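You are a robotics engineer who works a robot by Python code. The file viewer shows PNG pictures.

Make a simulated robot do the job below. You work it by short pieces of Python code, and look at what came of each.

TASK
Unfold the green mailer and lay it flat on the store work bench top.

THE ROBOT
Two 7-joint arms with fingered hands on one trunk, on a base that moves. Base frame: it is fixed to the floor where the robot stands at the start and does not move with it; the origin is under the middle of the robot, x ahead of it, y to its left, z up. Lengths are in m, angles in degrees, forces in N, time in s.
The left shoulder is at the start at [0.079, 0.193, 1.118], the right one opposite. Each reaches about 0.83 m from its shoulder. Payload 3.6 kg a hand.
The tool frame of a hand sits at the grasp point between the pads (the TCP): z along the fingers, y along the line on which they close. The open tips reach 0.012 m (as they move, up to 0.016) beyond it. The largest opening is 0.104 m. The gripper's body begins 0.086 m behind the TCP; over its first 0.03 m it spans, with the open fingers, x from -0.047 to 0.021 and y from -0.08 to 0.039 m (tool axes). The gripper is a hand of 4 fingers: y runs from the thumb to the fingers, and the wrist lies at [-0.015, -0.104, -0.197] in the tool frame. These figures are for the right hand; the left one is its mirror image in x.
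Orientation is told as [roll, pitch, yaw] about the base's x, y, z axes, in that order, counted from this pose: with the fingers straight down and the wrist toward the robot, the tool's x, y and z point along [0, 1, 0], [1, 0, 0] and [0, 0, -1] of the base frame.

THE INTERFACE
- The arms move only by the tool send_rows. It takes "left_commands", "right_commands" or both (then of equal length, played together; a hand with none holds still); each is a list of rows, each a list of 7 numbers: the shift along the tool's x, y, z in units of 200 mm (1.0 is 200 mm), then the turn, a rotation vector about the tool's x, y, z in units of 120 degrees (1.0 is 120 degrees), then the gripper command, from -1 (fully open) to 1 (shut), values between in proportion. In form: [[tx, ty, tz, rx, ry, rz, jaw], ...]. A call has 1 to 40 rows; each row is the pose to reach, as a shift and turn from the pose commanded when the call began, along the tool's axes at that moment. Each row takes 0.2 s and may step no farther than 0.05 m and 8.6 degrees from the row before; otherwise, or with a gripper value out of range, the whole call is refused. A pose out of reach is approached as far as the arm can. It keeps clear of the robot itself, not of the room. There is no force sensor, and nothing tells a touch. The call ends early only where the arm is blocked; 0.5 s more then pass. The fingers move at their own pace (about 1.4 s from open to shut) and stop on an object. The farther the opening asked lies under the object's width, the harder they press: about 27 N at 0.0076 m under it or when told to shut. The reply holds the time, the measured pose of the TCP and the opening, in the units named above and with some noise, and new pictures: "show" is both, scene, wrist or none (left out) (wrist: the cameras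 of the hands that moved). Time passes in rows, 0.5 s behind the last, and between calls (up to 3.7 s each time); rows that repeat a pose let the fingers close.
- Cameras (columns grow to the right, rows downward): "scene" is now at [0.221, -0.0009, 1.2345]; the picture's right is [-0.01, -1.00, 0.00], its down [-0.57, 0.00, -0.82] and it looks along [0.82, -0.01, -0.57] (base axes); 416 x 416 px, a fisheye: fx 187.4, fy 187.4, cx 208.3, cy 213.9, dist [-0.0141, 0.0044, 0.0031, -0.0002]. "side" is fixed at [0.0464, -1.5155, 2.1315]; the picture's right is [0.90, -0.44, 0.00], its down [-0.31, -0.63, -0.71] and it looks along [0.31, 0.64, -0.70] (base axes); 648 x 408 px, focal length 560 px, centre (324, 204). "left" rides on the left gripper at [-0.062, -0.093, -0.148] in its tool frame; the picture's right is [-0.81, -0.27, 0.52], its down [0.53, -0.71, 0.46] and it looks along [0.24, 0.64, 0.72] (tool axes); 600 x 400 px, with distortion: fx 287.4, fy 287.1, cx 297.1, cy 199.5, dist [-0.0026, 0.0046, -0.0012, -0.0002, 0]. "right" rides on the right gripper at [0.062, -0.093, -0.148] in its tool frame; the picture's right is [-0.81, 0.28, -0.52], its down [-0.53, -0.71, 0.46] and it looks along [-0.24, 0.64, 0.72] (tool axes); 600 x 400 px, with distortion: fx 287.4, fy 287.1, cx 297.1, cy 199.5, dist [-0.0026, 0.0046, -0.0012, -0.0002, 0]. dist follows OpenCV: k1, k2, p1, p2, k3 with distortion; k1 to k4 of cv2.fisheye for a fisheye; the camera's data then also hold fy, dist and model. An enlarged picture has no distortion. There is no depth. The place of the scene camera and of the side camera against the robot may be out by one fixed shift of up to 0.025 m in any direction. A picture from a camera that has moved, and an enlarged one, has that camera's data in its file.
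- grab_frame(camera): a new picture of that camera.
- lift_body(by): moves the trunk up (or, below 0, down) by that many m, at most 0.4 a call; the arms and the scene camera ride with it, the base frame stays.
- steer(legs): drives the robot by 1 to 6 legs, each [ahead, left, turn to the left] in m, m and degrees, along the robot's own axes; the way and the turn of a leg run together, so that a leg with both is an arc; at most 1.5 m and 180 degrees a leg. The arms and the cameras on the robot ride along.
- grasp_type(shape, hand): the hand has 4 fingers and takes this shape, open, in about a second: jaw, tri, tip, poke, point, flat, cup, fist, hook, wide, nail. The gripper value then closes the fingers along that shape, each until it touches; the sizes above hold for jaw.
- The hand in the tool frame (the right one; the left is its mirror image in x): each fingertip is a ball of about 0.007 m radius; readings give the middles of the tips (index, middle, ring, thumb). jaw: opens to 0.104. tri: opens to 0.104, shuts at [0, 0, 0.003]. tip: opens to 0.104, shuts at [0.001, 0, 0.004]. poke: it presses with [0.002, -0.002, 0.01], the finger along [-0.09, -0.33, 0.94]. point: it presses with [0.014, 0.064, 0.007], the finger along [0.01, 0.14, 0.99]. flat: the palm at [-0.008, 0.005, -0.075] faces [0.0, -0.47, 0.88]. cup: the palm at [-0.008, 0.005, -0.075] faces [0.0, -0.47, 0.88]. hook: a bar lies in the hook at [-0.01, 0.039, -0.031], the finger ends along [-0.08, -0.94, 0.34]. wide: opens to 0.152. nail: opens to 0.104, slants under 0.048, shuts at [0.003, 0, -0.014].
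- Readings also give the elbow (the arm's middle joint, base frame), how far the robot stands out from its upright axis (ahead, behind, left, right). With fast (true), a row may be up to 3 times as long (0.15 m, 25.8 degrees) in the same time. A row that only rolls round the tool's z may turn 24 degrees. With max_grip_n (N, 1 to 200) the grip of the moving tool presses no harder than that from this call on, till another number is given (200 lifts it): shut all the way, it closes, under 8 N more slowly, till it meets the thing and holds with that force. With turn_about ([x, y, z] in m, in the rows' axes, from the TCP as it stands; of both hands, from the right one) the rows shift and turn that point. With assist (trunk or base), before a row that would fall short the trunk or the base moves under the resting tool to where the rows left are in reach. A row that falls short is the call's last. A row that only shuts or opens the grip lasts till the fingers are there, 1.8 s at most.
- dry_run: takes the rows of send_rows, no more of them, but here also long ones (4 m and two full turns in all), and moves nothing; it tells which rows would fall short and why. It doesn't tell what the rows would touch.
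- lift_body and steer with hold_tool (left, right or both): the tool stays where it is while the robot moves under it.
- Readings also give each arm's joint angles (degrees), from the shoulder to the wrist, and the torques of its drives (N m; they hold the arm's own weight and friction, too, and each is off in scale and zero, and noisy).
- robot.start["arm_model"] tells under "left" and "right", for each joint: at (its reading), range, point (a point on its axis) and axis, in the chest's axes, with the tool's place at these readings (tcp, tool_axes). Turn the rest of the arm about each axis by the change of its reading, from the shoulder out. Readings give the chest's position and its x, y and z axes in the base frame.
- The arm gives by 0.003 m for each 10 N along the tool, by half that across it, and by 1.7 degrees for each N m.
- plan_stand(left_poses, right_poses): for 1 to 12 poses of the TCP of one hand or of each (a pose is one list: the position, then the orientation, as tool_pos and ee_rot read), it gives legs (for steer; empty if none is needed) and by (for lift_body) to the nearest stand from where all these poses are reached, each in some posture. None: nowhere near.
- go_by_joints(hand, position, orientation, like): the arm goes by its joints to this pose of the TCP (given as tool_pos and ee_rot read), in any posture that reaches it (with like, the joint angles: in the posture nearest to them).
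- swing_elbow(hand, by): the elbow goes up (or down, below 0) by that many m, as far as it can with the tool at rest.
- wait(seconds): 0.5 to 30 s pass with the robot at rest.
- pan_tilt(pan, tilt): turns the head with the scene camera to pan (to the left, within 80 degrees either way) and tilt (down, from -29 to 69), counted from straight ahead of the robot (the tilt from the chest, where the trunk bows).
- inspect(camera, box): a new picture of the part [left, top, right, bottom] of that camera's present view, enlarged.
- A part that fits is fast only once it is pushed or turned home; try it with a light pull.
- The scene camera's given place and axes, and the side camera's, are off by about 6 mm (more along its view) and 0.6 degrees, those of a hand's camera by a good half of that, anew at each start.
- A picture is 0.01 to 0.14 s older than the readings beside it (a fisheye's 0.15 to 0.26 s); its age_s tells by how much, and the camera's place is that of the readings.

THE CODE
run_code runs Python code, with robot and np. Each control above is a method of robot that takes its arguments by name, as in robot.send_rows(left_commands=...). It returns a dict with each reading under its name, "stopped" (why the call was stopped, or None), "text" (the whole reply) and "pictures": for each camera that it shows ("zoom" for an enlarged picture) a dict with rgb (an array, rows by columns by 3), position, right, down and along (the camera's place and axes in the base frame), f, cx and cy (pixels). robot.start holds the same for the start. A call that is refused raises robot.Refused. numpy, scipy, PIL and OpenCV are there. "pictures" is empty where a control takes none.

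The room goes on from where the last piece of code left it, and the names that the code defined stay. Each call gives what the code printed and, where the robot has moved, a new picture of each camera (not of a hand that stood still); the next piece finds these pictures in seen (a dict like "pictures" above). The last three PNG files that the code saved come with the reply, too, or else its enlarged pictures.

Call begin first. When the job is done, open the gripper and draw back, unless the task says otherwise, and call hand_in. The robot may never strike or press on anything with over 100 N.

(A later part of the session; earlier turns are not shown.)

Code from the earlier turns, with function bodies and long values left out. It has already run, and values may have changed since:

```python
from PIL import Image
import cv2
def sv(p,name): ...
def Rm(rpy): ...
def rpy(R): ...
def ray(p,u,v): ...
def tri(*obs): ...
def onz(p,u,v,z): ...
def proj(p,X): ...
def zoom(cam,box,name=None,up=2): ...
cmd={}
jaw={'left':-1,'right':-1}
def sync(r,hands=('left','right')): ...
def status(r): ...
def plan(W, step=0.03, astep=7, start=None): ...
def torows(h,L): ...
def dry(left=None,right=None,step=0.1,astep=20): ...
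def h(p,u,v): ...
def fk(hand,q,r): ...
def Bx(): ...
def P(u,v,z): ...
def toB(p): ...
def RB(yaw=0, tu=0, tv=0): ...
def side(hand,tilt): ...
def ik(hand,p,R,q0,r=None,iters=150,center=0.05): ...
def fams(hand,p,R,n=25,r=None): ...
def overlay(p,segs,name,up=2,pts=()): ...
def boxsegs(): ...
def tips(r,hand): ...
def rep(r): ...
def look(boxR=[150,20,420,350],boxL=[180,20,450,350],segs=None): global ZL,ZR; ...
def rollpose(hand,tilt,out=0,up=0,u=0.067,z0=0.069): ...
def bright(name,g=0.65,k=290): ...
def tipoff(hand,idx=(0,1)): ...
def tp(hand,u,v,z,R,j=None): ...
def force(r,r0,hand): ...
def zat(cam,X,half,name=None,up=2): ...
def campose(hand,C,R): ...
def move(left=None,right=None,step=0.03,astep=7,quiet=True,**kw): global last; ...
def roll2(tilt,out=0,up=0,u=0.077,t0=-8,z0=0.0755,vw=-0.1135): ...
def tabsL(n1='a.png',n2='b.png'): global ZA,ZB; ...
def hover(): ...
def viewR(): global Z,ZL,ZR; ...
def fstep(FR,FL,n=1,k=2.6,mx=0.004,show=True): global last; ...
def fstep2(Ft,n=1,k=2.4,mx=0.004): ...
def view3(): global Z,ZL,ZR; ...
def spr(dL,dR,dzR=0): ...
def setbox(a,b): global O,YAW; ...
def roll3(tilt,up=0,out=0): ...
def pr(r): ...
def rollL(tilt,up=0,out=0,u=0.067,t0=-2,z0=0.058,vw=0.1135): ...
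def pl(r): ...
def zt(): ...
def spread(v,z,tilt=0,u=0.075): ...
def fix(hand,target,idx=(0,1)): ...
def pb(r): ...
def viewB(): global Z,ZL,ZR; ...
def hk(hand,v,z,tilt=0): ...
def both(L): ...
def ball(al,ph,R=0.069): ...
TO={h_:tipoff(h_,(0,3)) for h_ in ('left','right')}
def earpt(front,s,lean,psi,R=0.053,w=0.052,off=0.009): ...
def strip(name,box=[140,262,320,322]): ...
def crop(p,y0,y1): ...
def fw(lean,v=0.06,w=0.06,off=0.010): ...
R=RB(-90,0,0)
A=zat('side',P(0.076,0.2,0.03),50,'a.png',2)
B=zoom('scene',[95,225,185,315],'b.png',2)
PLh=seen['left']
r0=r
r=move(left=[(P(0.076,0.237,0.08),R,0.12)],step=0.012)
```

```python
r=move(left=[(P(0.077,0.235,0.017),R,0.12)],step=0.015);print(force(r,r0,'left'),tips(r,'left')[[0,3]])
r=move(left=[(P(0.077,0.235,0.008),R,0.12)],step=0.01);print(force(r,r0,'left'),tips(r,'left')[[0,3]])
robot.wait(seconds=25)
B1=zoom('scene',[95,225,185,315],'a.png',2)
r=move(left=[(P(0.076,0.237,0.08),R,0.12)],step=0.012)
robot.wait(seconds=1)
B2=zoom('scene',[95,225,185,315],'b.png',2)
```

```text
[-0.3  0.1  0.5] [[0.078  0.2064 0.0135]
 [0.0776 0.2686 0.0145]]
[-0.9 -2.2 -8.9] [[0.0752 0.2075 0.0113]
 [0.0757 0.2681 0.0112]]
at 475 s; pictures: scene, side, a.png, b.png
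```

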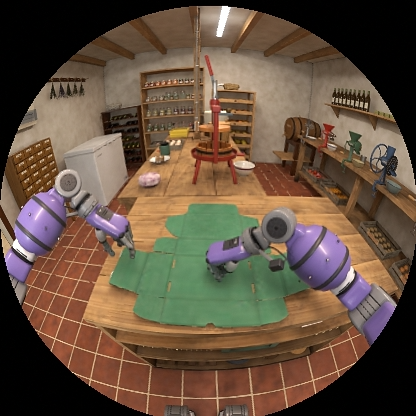

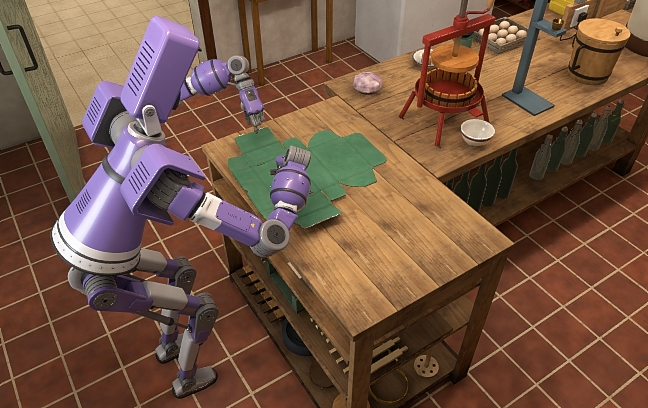

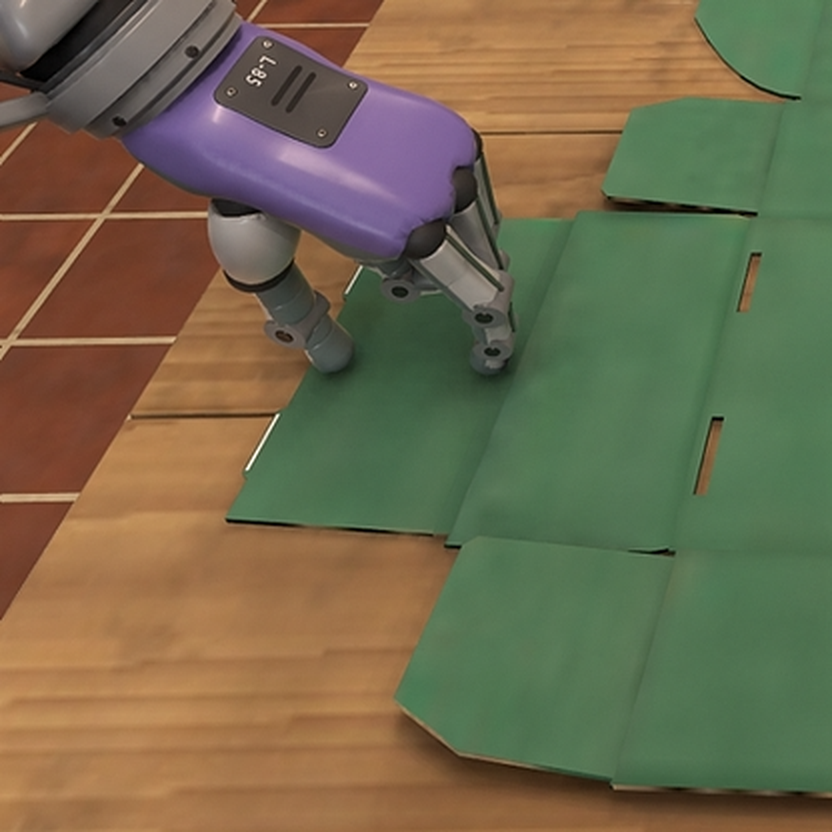

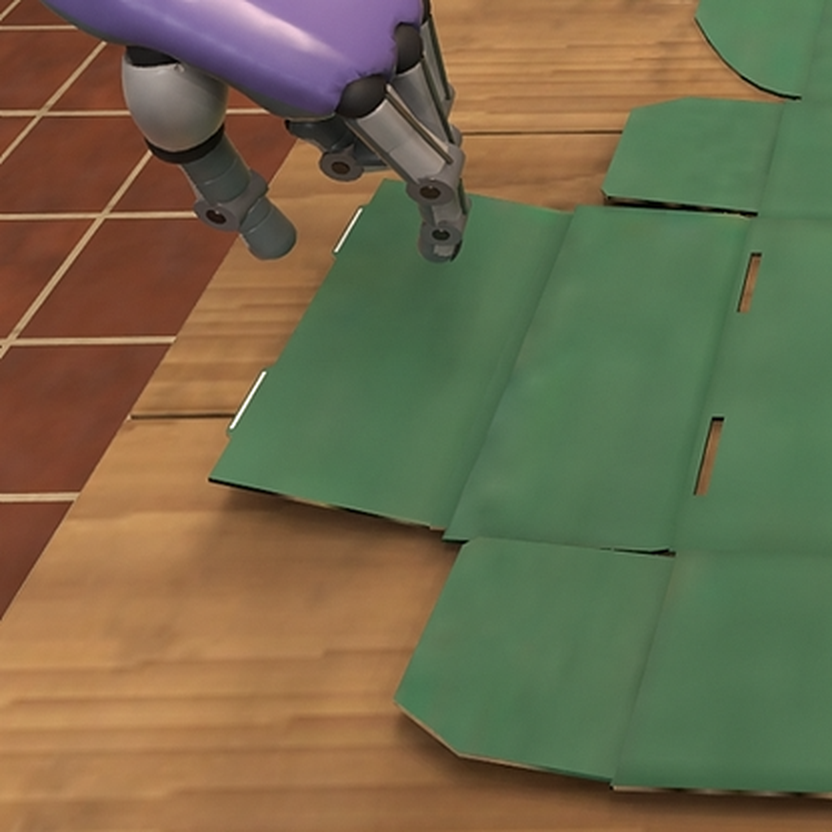

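```python
TO['left']=tipoff('left',(3,));print(TO)
Rl=RB(-90,-22,0)
Rp=RB(90,0,-50)
dry(right=[tp('right',0.05,0.0,0.08,RB(80,5)),tp('right',-0.03,0.15,0.08,Rp),tp('right',-0.02,0.195,0.04,Rp),tp('right',0.017,0.195,0.01,Rp)])
arc=[tp('left',0.076,0.119+0.148*np.cos(a),0.002+0.148*np.sin(a),Rl) for a in np.radians([5,10,16,22,28,33])]
pre=[tp('left',0.076,0.30,0.07,Rl),tp('left',0.076,0.30,0.03,Rl),tp('left',0.076,0.298,0.0095,Rl)]
dry(left=pre+arc)
```

```text
{'left': array([-0.0003, -0.031 ,  0.0035]), 'right': array([ 0.00095, -0.0024 ,  0.00405])}
every row is in reach
right fingertips at the last pose, as now bent (base frame): [[0.471, 0.058, 0.83], [0.433, 0.059, 0.877], [0.438, 0.058, 0.894], [0.476, 0.065, 0.838]]
every row is in reach
left fingertips at the last pose, as now bent (base frame): [[0.538, 0.059, 0.927], [0.543, 0.11, 0.962], [0.558, 0.117, 0.968], [0.533, 0.115, 0.905]]
at 475 s; pictures: scene, side
```

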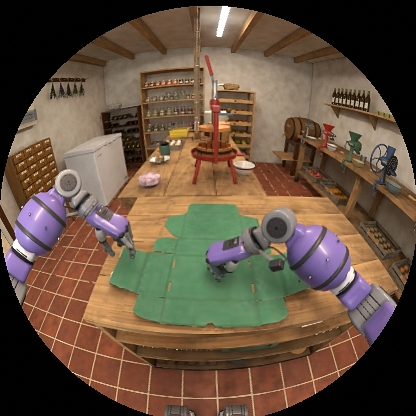

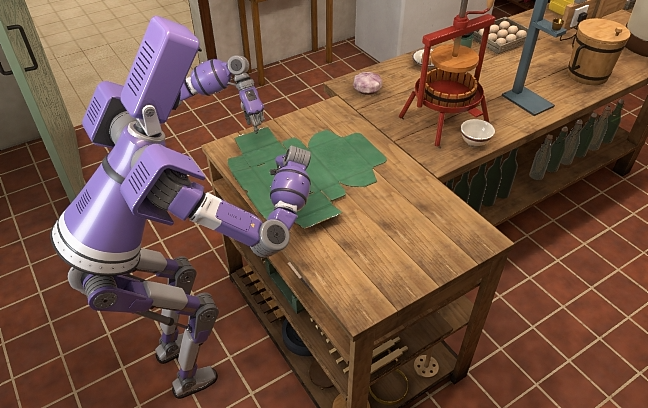

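```python
r=move(left=pre[:2]);r0=r
r=move(left=pre[2:],step=0.01);print(force(r,r0,'left'),tips(r,'left')[[0,3]])
r=move(left=[tp('left',0.076,0.279,0.0095,Rl)],step=0.008);print(force(r,r0,'left'),tips(r,'left')[[0,3]])
B1=zoom('scene',[85,225,175,315],'a.png',2)
```

```text
[ 0.4 -0.4 -0.2] [[0.0764 0.2433 0.0327]
 [0.0749 0.3    0.0104]]
[ 0.6 -1.2 -0.8] [[0.0778 0.2249 0.0343]
 [0.0764 0.2817 0.0122]]
at 479 s; pictures: scene, left, side, a.png
```

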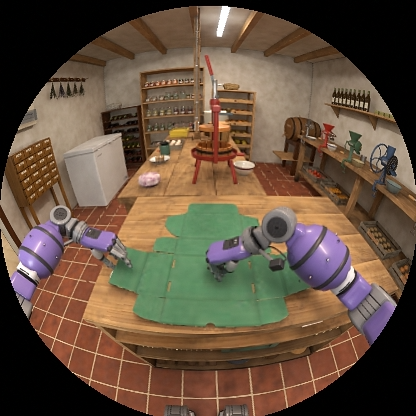

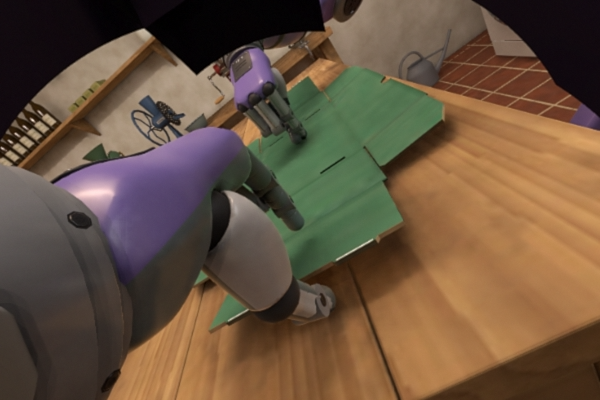

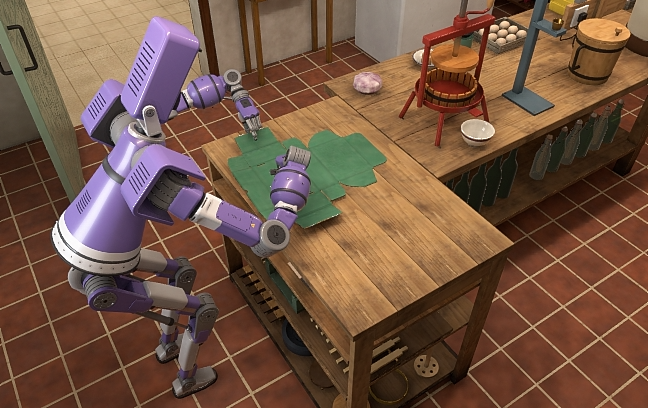

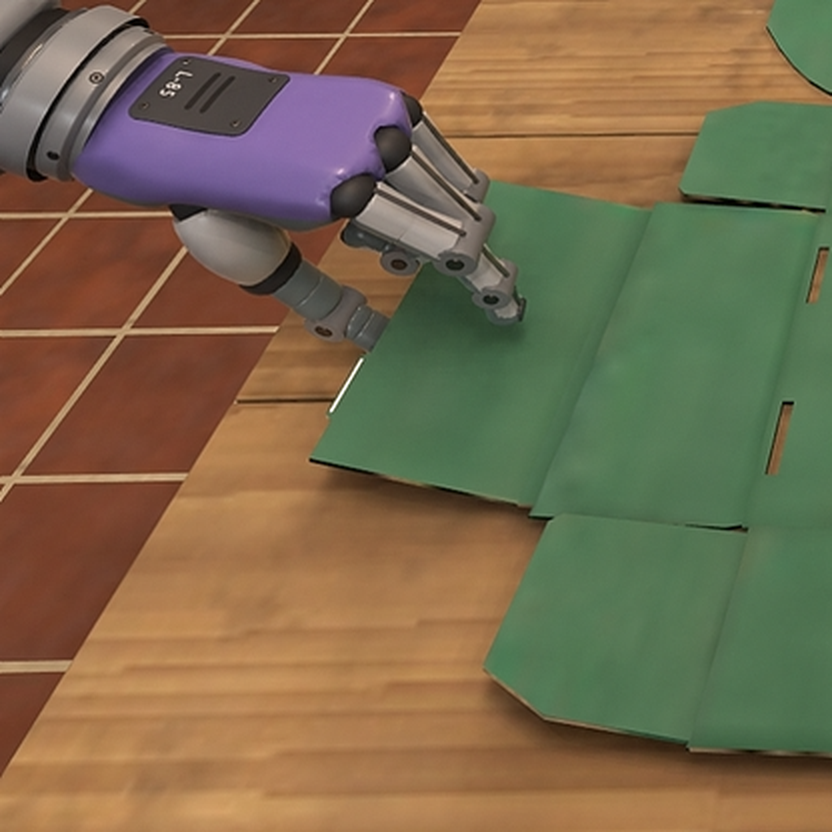

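```python
arc=[tp('left',0.076,0.119+0.143*np.cos(a),0.002+0.143*np.sin(a),Rl) for a in np.radians([6,11,16,22,28,33,37])]
r=move(left=[tp('left',0.076,0.268,0.011,Rl)]+arc,step=0.012);print(force(r,r0,'left'),tips(r,'left')[[0,3]])
B1=zoom('scene',[85,205,195,315],'a.png',2)
A1=zat('side',P(0.076,0.2,0.03),50,'b.png',2)
```

```text
[ 1.2 -1.   0.8] [[0.0768 0.1768 0.1113]
 [0.0754 0.2336 0.0892]]
at 482 s; pictures: scene, left, side, a.png, b.png
```

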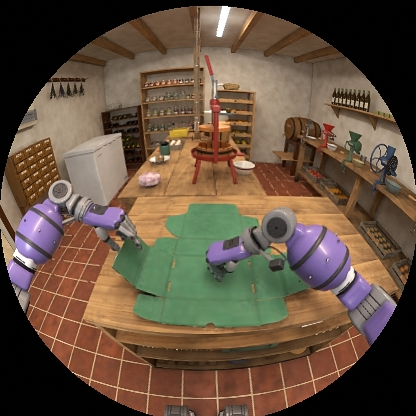

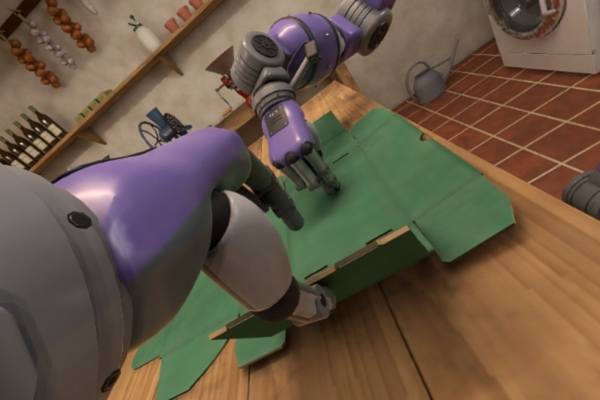

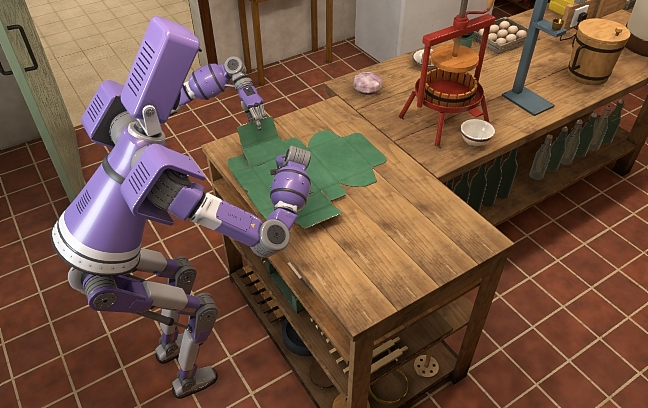

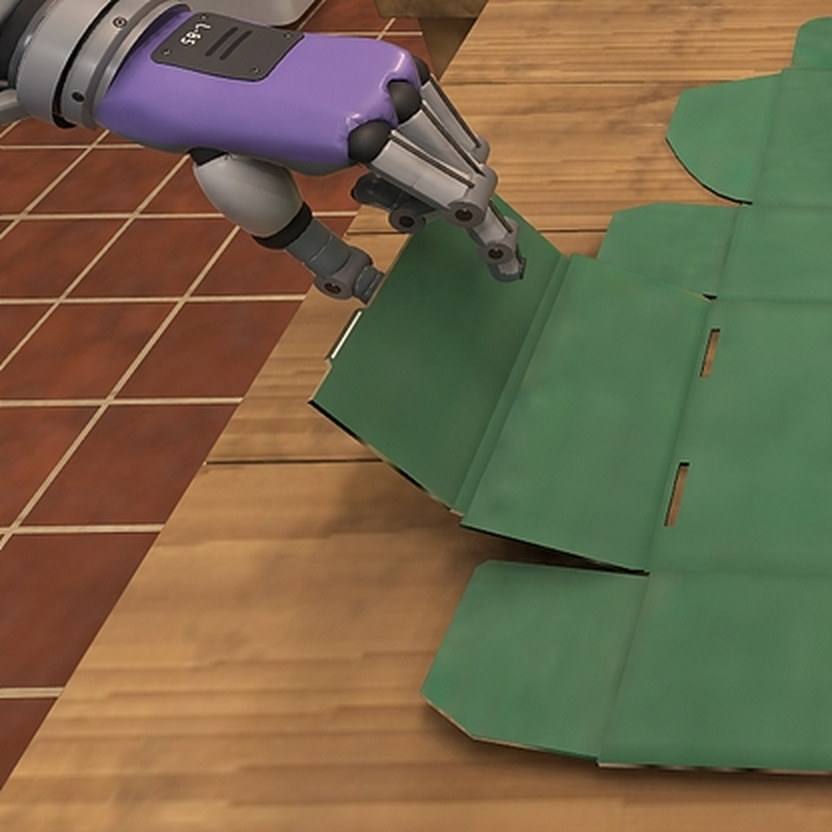

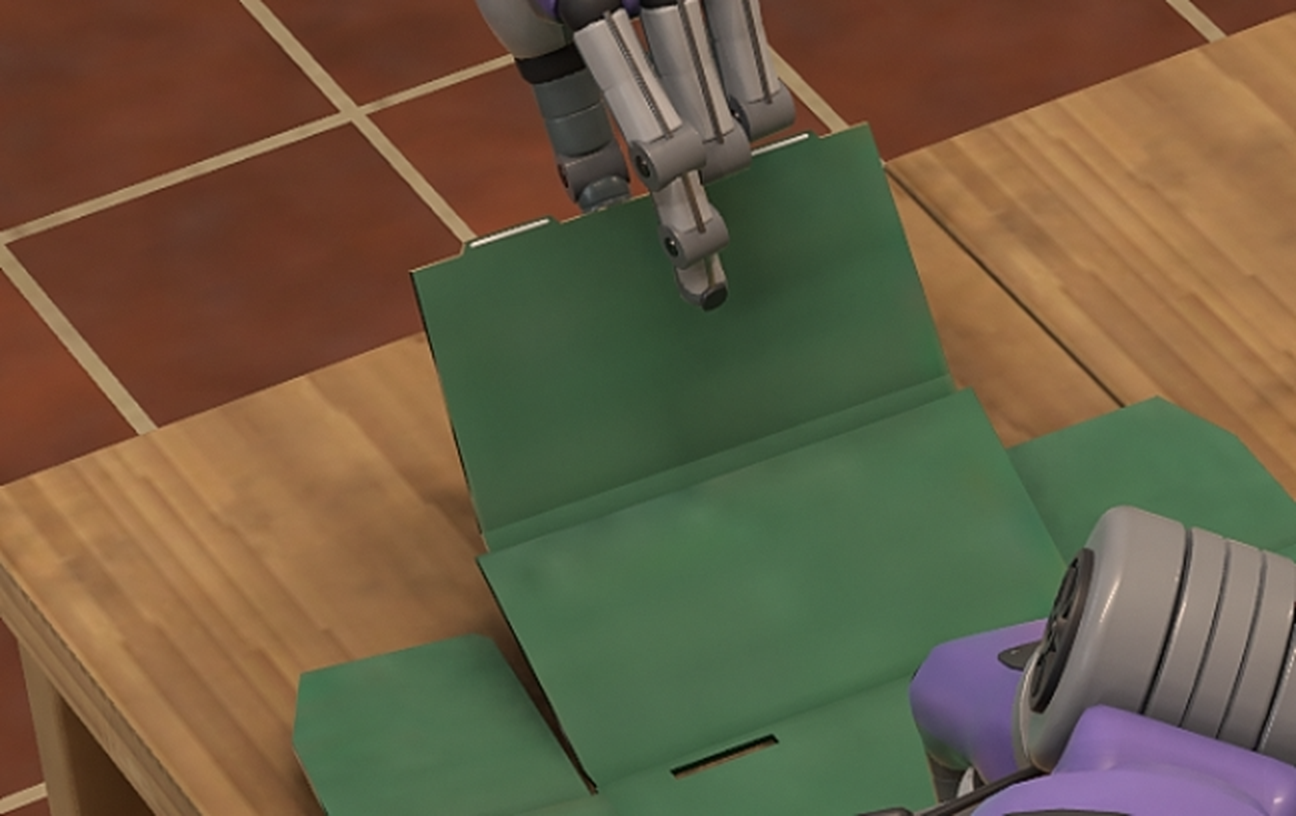

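```python
r=move(right=[tp('right',0.07,-0.02,0.03,RB(80,5)),tp('right',0.05,-0.01,0.09,RB(80,5))],step=0.02)
r=robot.grasp_type(shape='poke',hand='right');jaw['right']=-1;last=r;sync(r,['right'])
print(r['right_fingertips'])
r=move(right=[(cmd['right'][0],cmd['right'][1],1.0)]);print(r['right_fingertips'])
TO['right']=tipoff('right',(0,))
Rp=RB(90,0,-50)
dry(right=[tp('right',-0.03,0.12,0.09,Rp),tp('right',-0.03,0.20,0.05,Rp),tp('right',0.017,0.2,0.01,Rp)])
r=move(right=[tp('right',-0.03,0.12,0.09,Rp),tp('right',-0.035,0.20,0.055,Rp)]);status(r);print(tips(r,'right'))
A1=zat('side',P(0.03,0.15,0.03),65,'b.png',2)
```

```text
[[0.001, 0.0069, 0.006], [-0.0085, -0.0029, -0.0432], [-0.0251, -0.0067, -0.0485], [0.0118, 0.0011, -0.0394]]
[[0.0023, 0.0011, 0.0021], [-0.0089, -0.0036, -0.0469], [-0.0255, -0.0072, -0.0557], [0.0073, -0.0036, -0.0417]]
every row is in reach
right fingertips at the last pose, as now bent (base frame): [[0.478, 0.067, 0.83], [0.447, 0.06, 0.871], [0.452, 0.057, 0.888], [0.442, 0.06, 0.855]]
t 489.3 stopped None
left [0.5359 0.0779 0.9242] [  0.2 -21.7 -85.3] gap 0.0454 err [-0.1  1.1  0.8] q [78.1, 45.1, -28.9, 82.3, 111.9, -89.6, -66.5]
right [0.4263 0.063  0.878 ] [-50.    0.2  93.9] gap 0.0001 err [ 0.9  1.6 -0.6] q [78.5, 3.1, -81.6, 120.1, 2.2, -82.1, -7.1]
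[[-0.034   0.2016  0.0544]
 [-0.0644  0.1973  0.0945]
 [-0.0605  0.1937  0.1129]
 [-0.0694  0.1979  0.0793]]
at 489 s; pictures: scene, right, side, b.png
```

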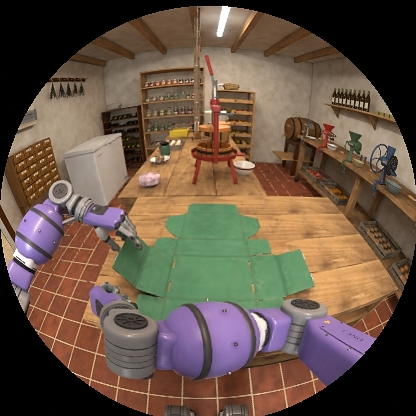

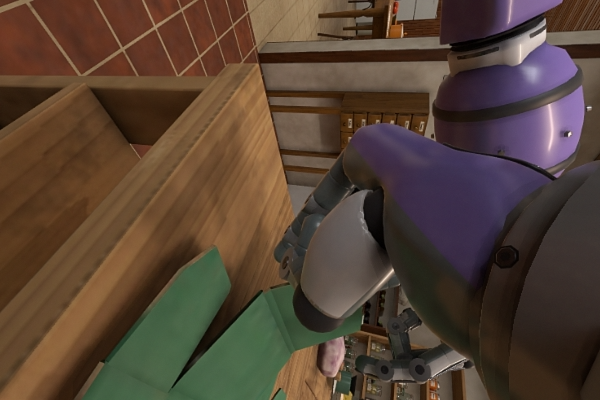

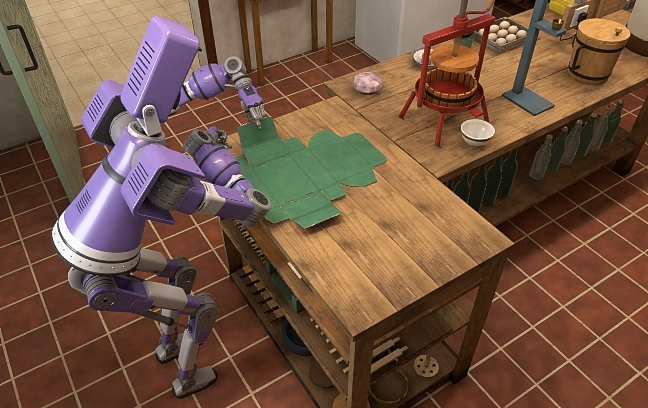

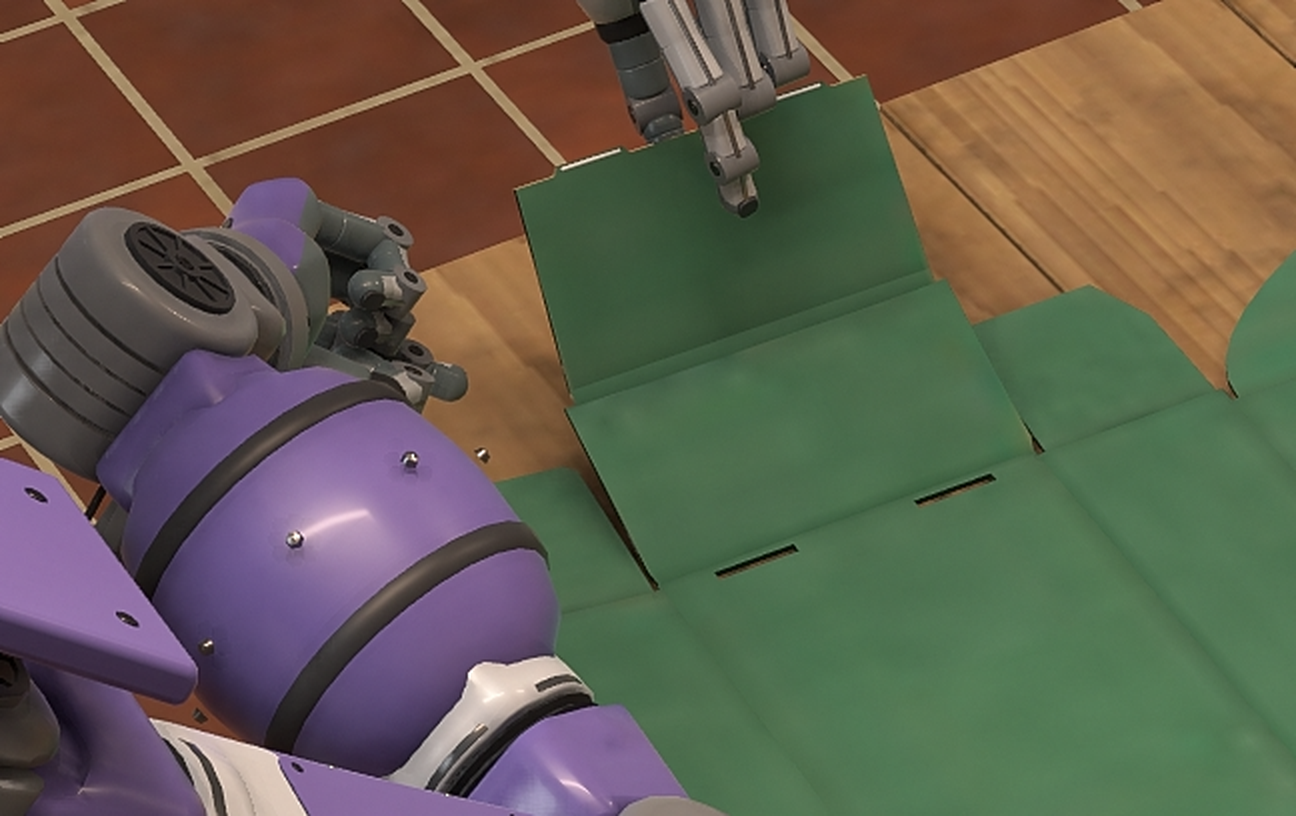

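```python
r=move(right=[tp('right',-0.015,0.197,0.024,Rp)],step=0.015);r1=r
r=move(right=[tp('right',0.0,0.197,0.013,Rp),tp('right',0.017,0.197,0.011,Rp)],step=0.008);print(force(r,r1,'right'),tips(r,'right')[0])
A1=zat('side',P(0.03,0.15,0.03),55,'b.png',2)
for c,n in (('right','a.png'),('left','c.png')):
    p=robot.grab_frame(camera=c)['pictures'][c]
    Image.fromarray(cv2.resize(p['rgb'],None,fx=2,fy=2,interpolation=cv2.INTER_CUBIC)).save(n)
```

```text
[-0.  -0.7  0.3] [0.0174 0.1972 0.0113]
at 492 s; pictures: scene, right, side, b.png, a.png, c.png
```

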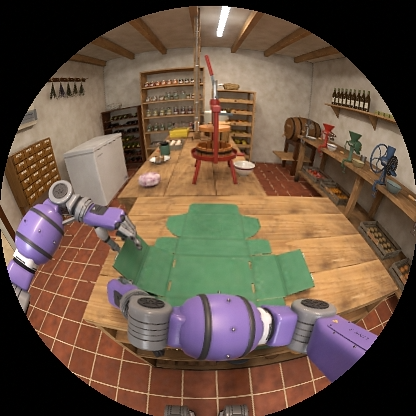

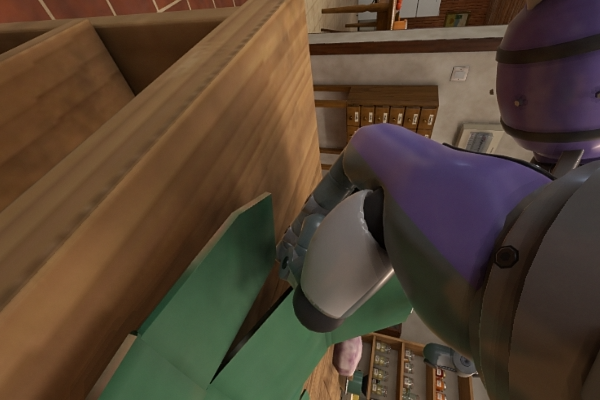

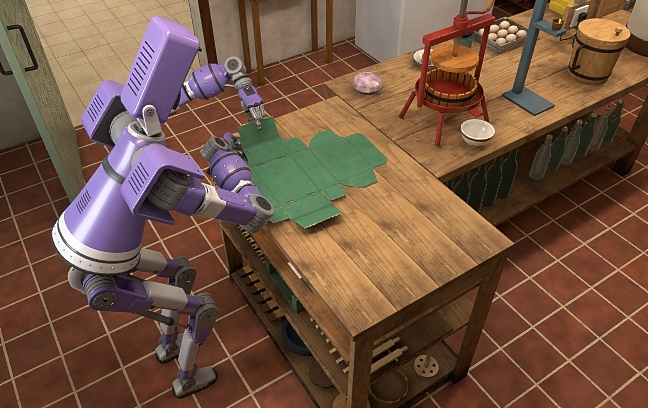

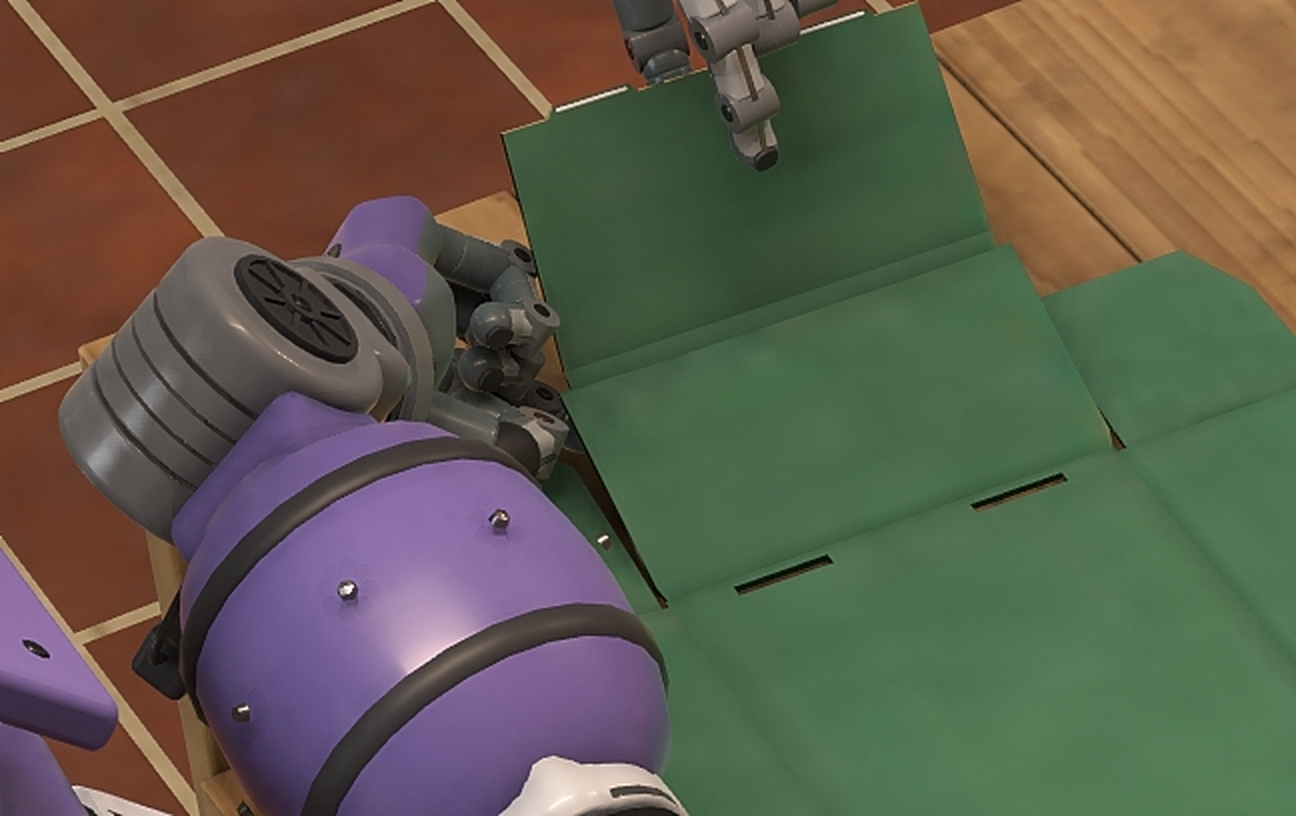

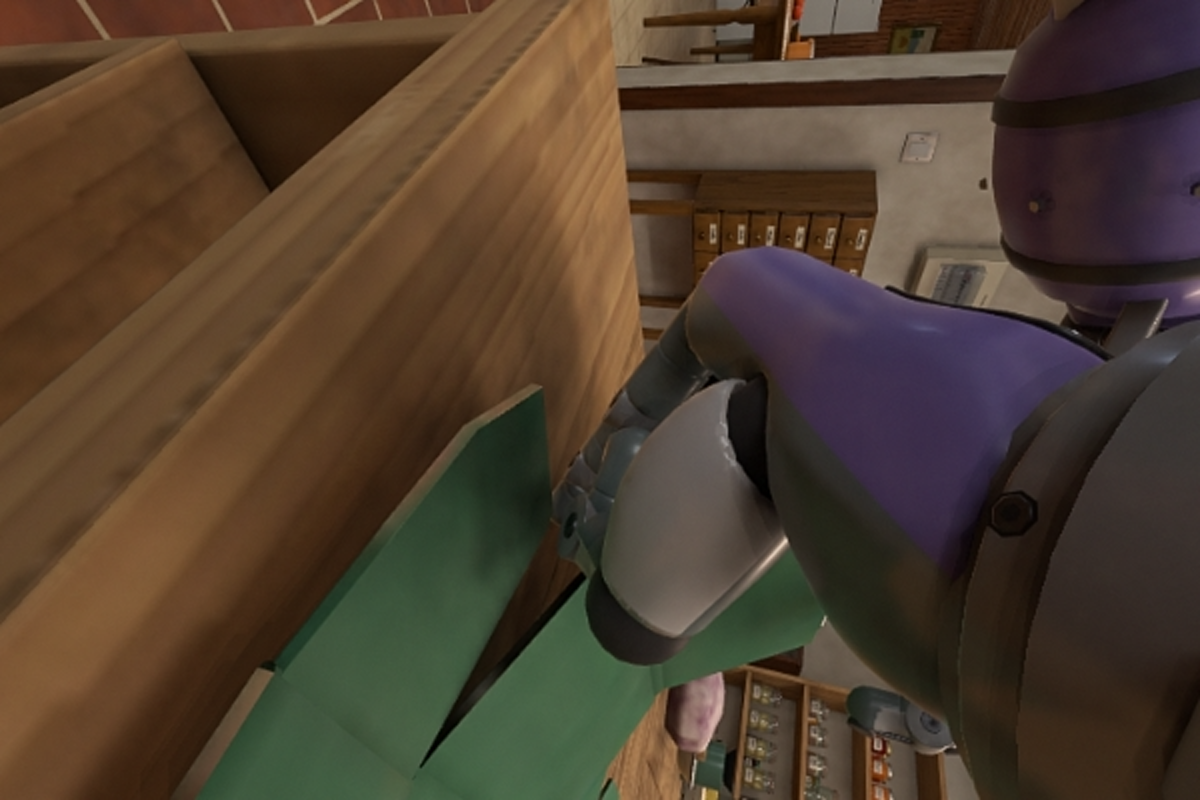

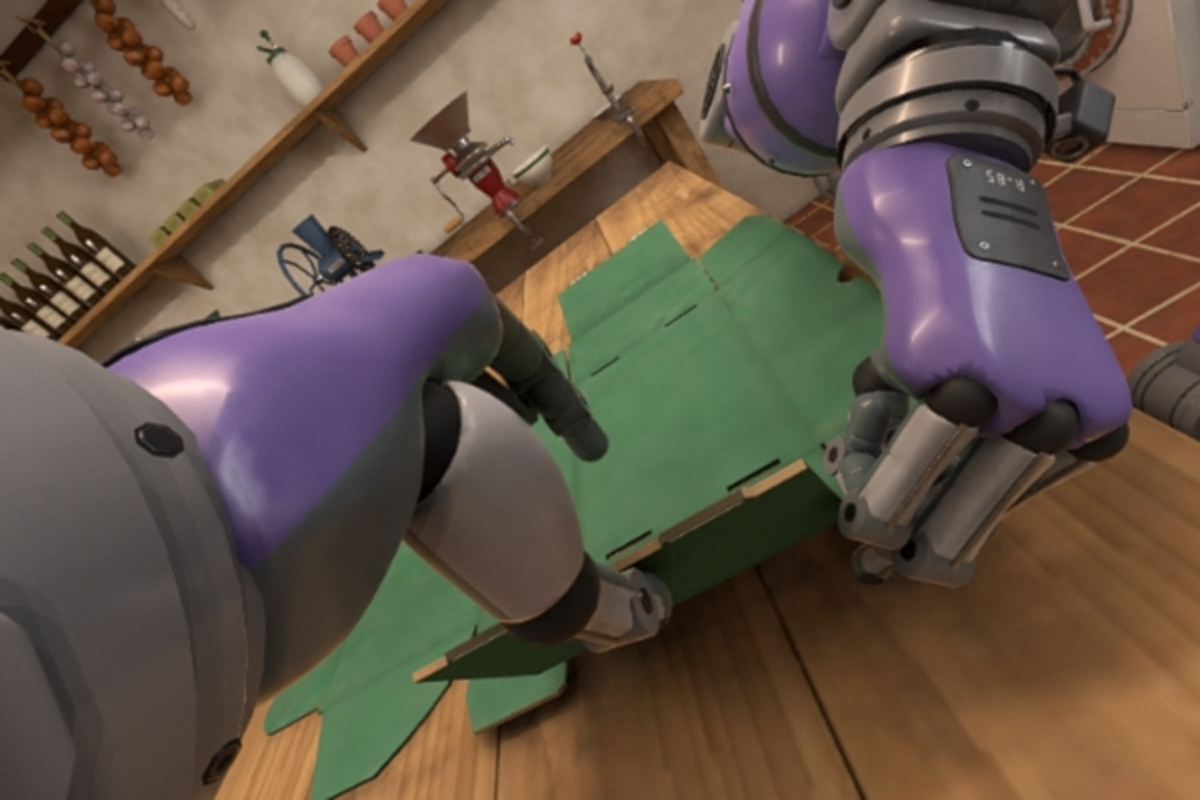

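```python
Rp=RB(90,0,-58)
r=move(right=[tp('right',0.012,0.191,0.013,Rp)],step=0.008,astep=4);print(force(r,r1,'right'),tips(r,'right')[0])
r=move(left=[tp('left',0.076,0.245,0.078,Rl),tp('left',0.076,0.275,0.085,Rl),tp('left',0.085,0.295,0.125,Rl),tp('left',0.085,0.29,0.15,Rl)],step=0.015)
A1=zat('side',P(0.03,0.15,0.03),55,'b.png',2)
B1=zoom('scene',[85,205,195,315],'a.png',2)
p=robot.grab_frame(camera='left')['pictures']['left']
Image.fromarray(cv2.resize(p['rgb'],None,fx=2,fy=2,interpolation=cv2.INTER_CUBIC)).save('c.png')
```

```text
[ 0.5  0.  -0.3] [0.0117 0.191  0.0126]
at 495 s; pictures: scene, right, left, side, b.png, a.png, c.png
```

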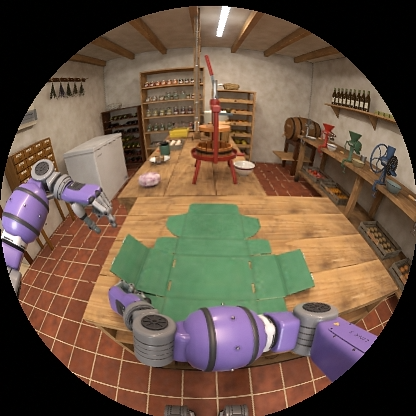

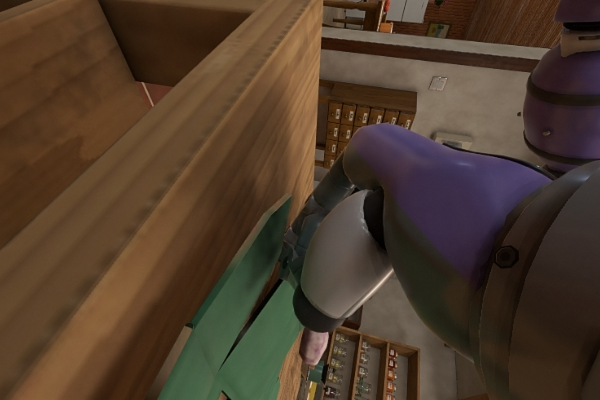

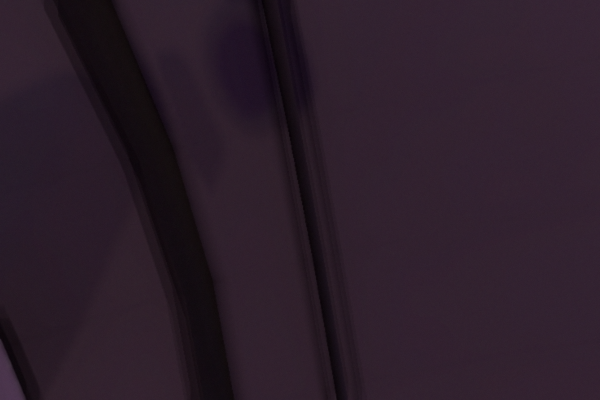

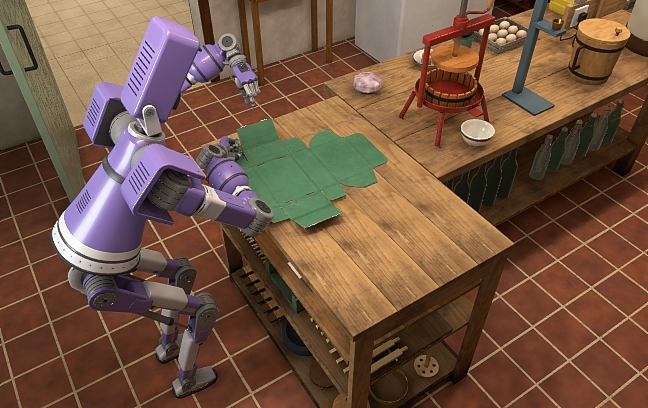

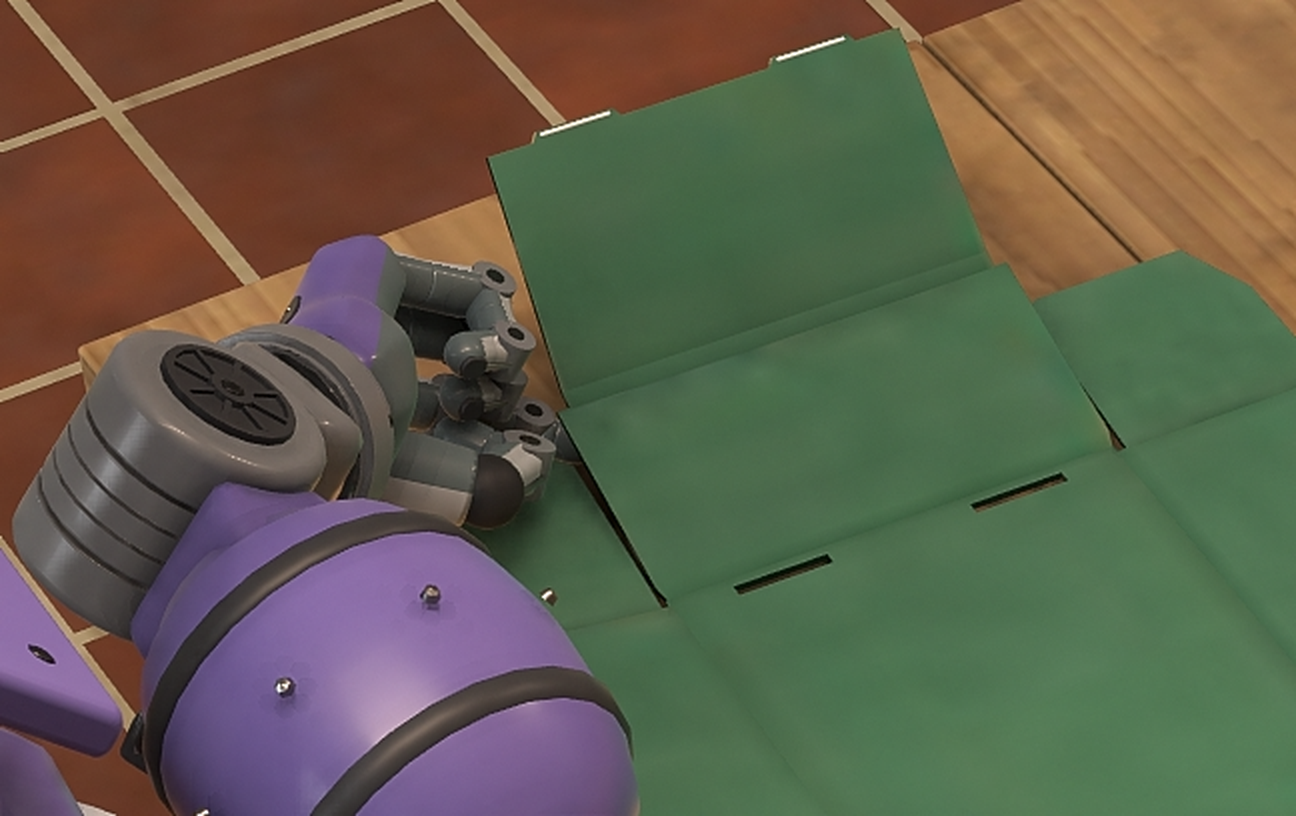

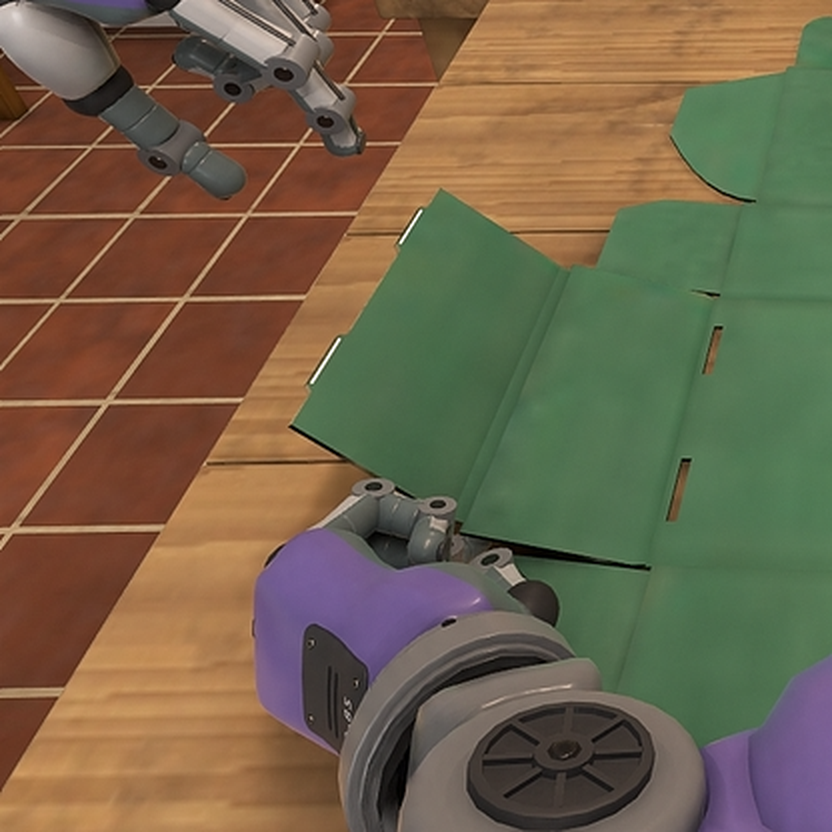

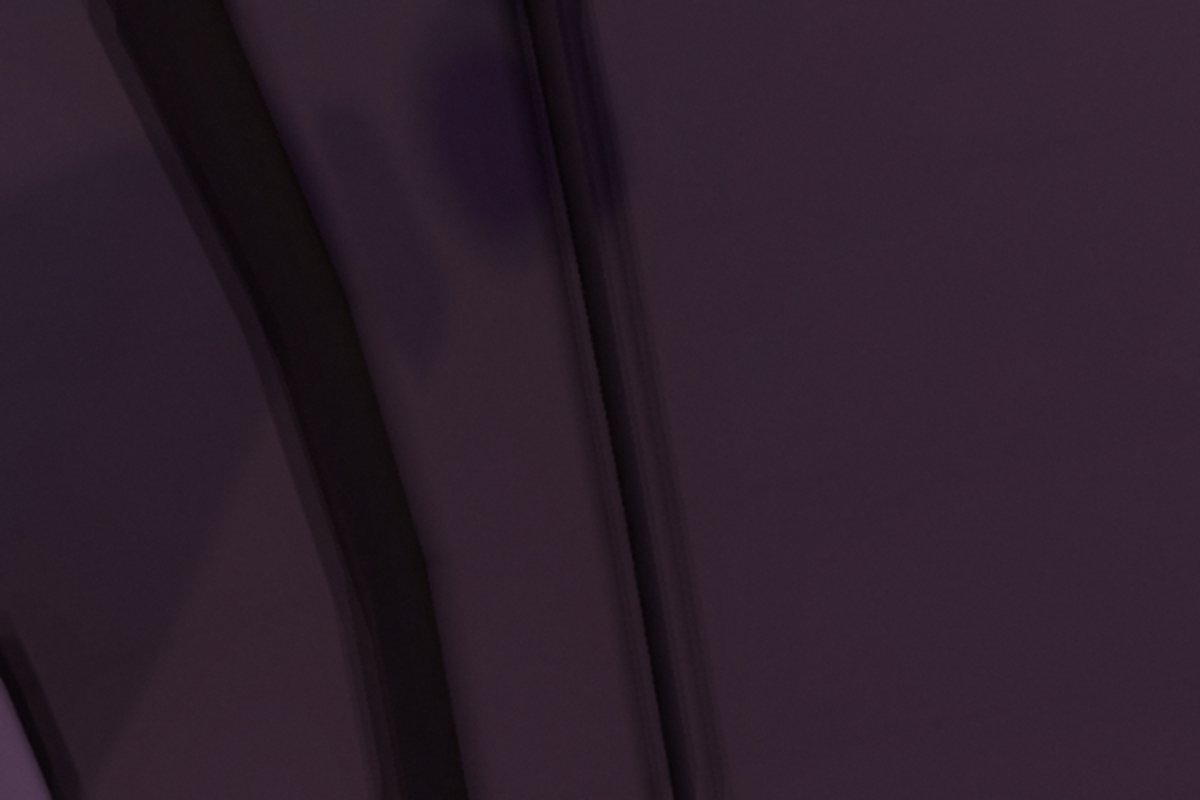

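```python
Rl=RB(-85,-5,8)
r=move(left=[(P(0.075,0.23,0.15),Rl,0.12)]);r=move(left=[(P(0.075,0.23,0.15),Rl,1.0)])
TO['left']=tipoff('left',(0,3));print(TO)
def fp(a,s=1,u=0.07,rad=0.058,off=0.011,c=(0.2,0.03)):
    a=np.radians(a);return np.array([u,s*(c[0]+rad*np.cos(a)-off*np.sin(a)),c[1]+rad*np.sin(a)+off*np.cos(a)])
r=move(left=[tp('left',*fp(65),Rl)],step=0.02);r0=r
r=move(left=[tp('left',*fp(a),Rl) for a in (55,45,35,25,15,5)],step=0.012);print(force(r,r0,'left'),tips(r,'left')[[0,3]])
A1=zat('side',P(0.03,0.15,0.03),55,'b.png',2)
B1=zoom('scene',[85,205,195,315],'a.png',2)
p=robot.grab_frame(camera='left')['pictures']['left']
Image.fromarray(cv2.resize(p['rgb'],None,fx=2,fy=2,interpolation=cv2.INTER_CUBIC)).save('c.png')
```

```text
{'left': array([-0.0009 , -0.0036 ,  0.00375]), 'right': array([0.0023, 0.0011, 0.0021])}
[-0.4 -0.2 -0.6] [[0.0694 0.253  0.049 ]
 [0.0703 0.264  0.048 ]]
at 503 s; pictures: scene, left, side, b.png, a.png, c.png
```

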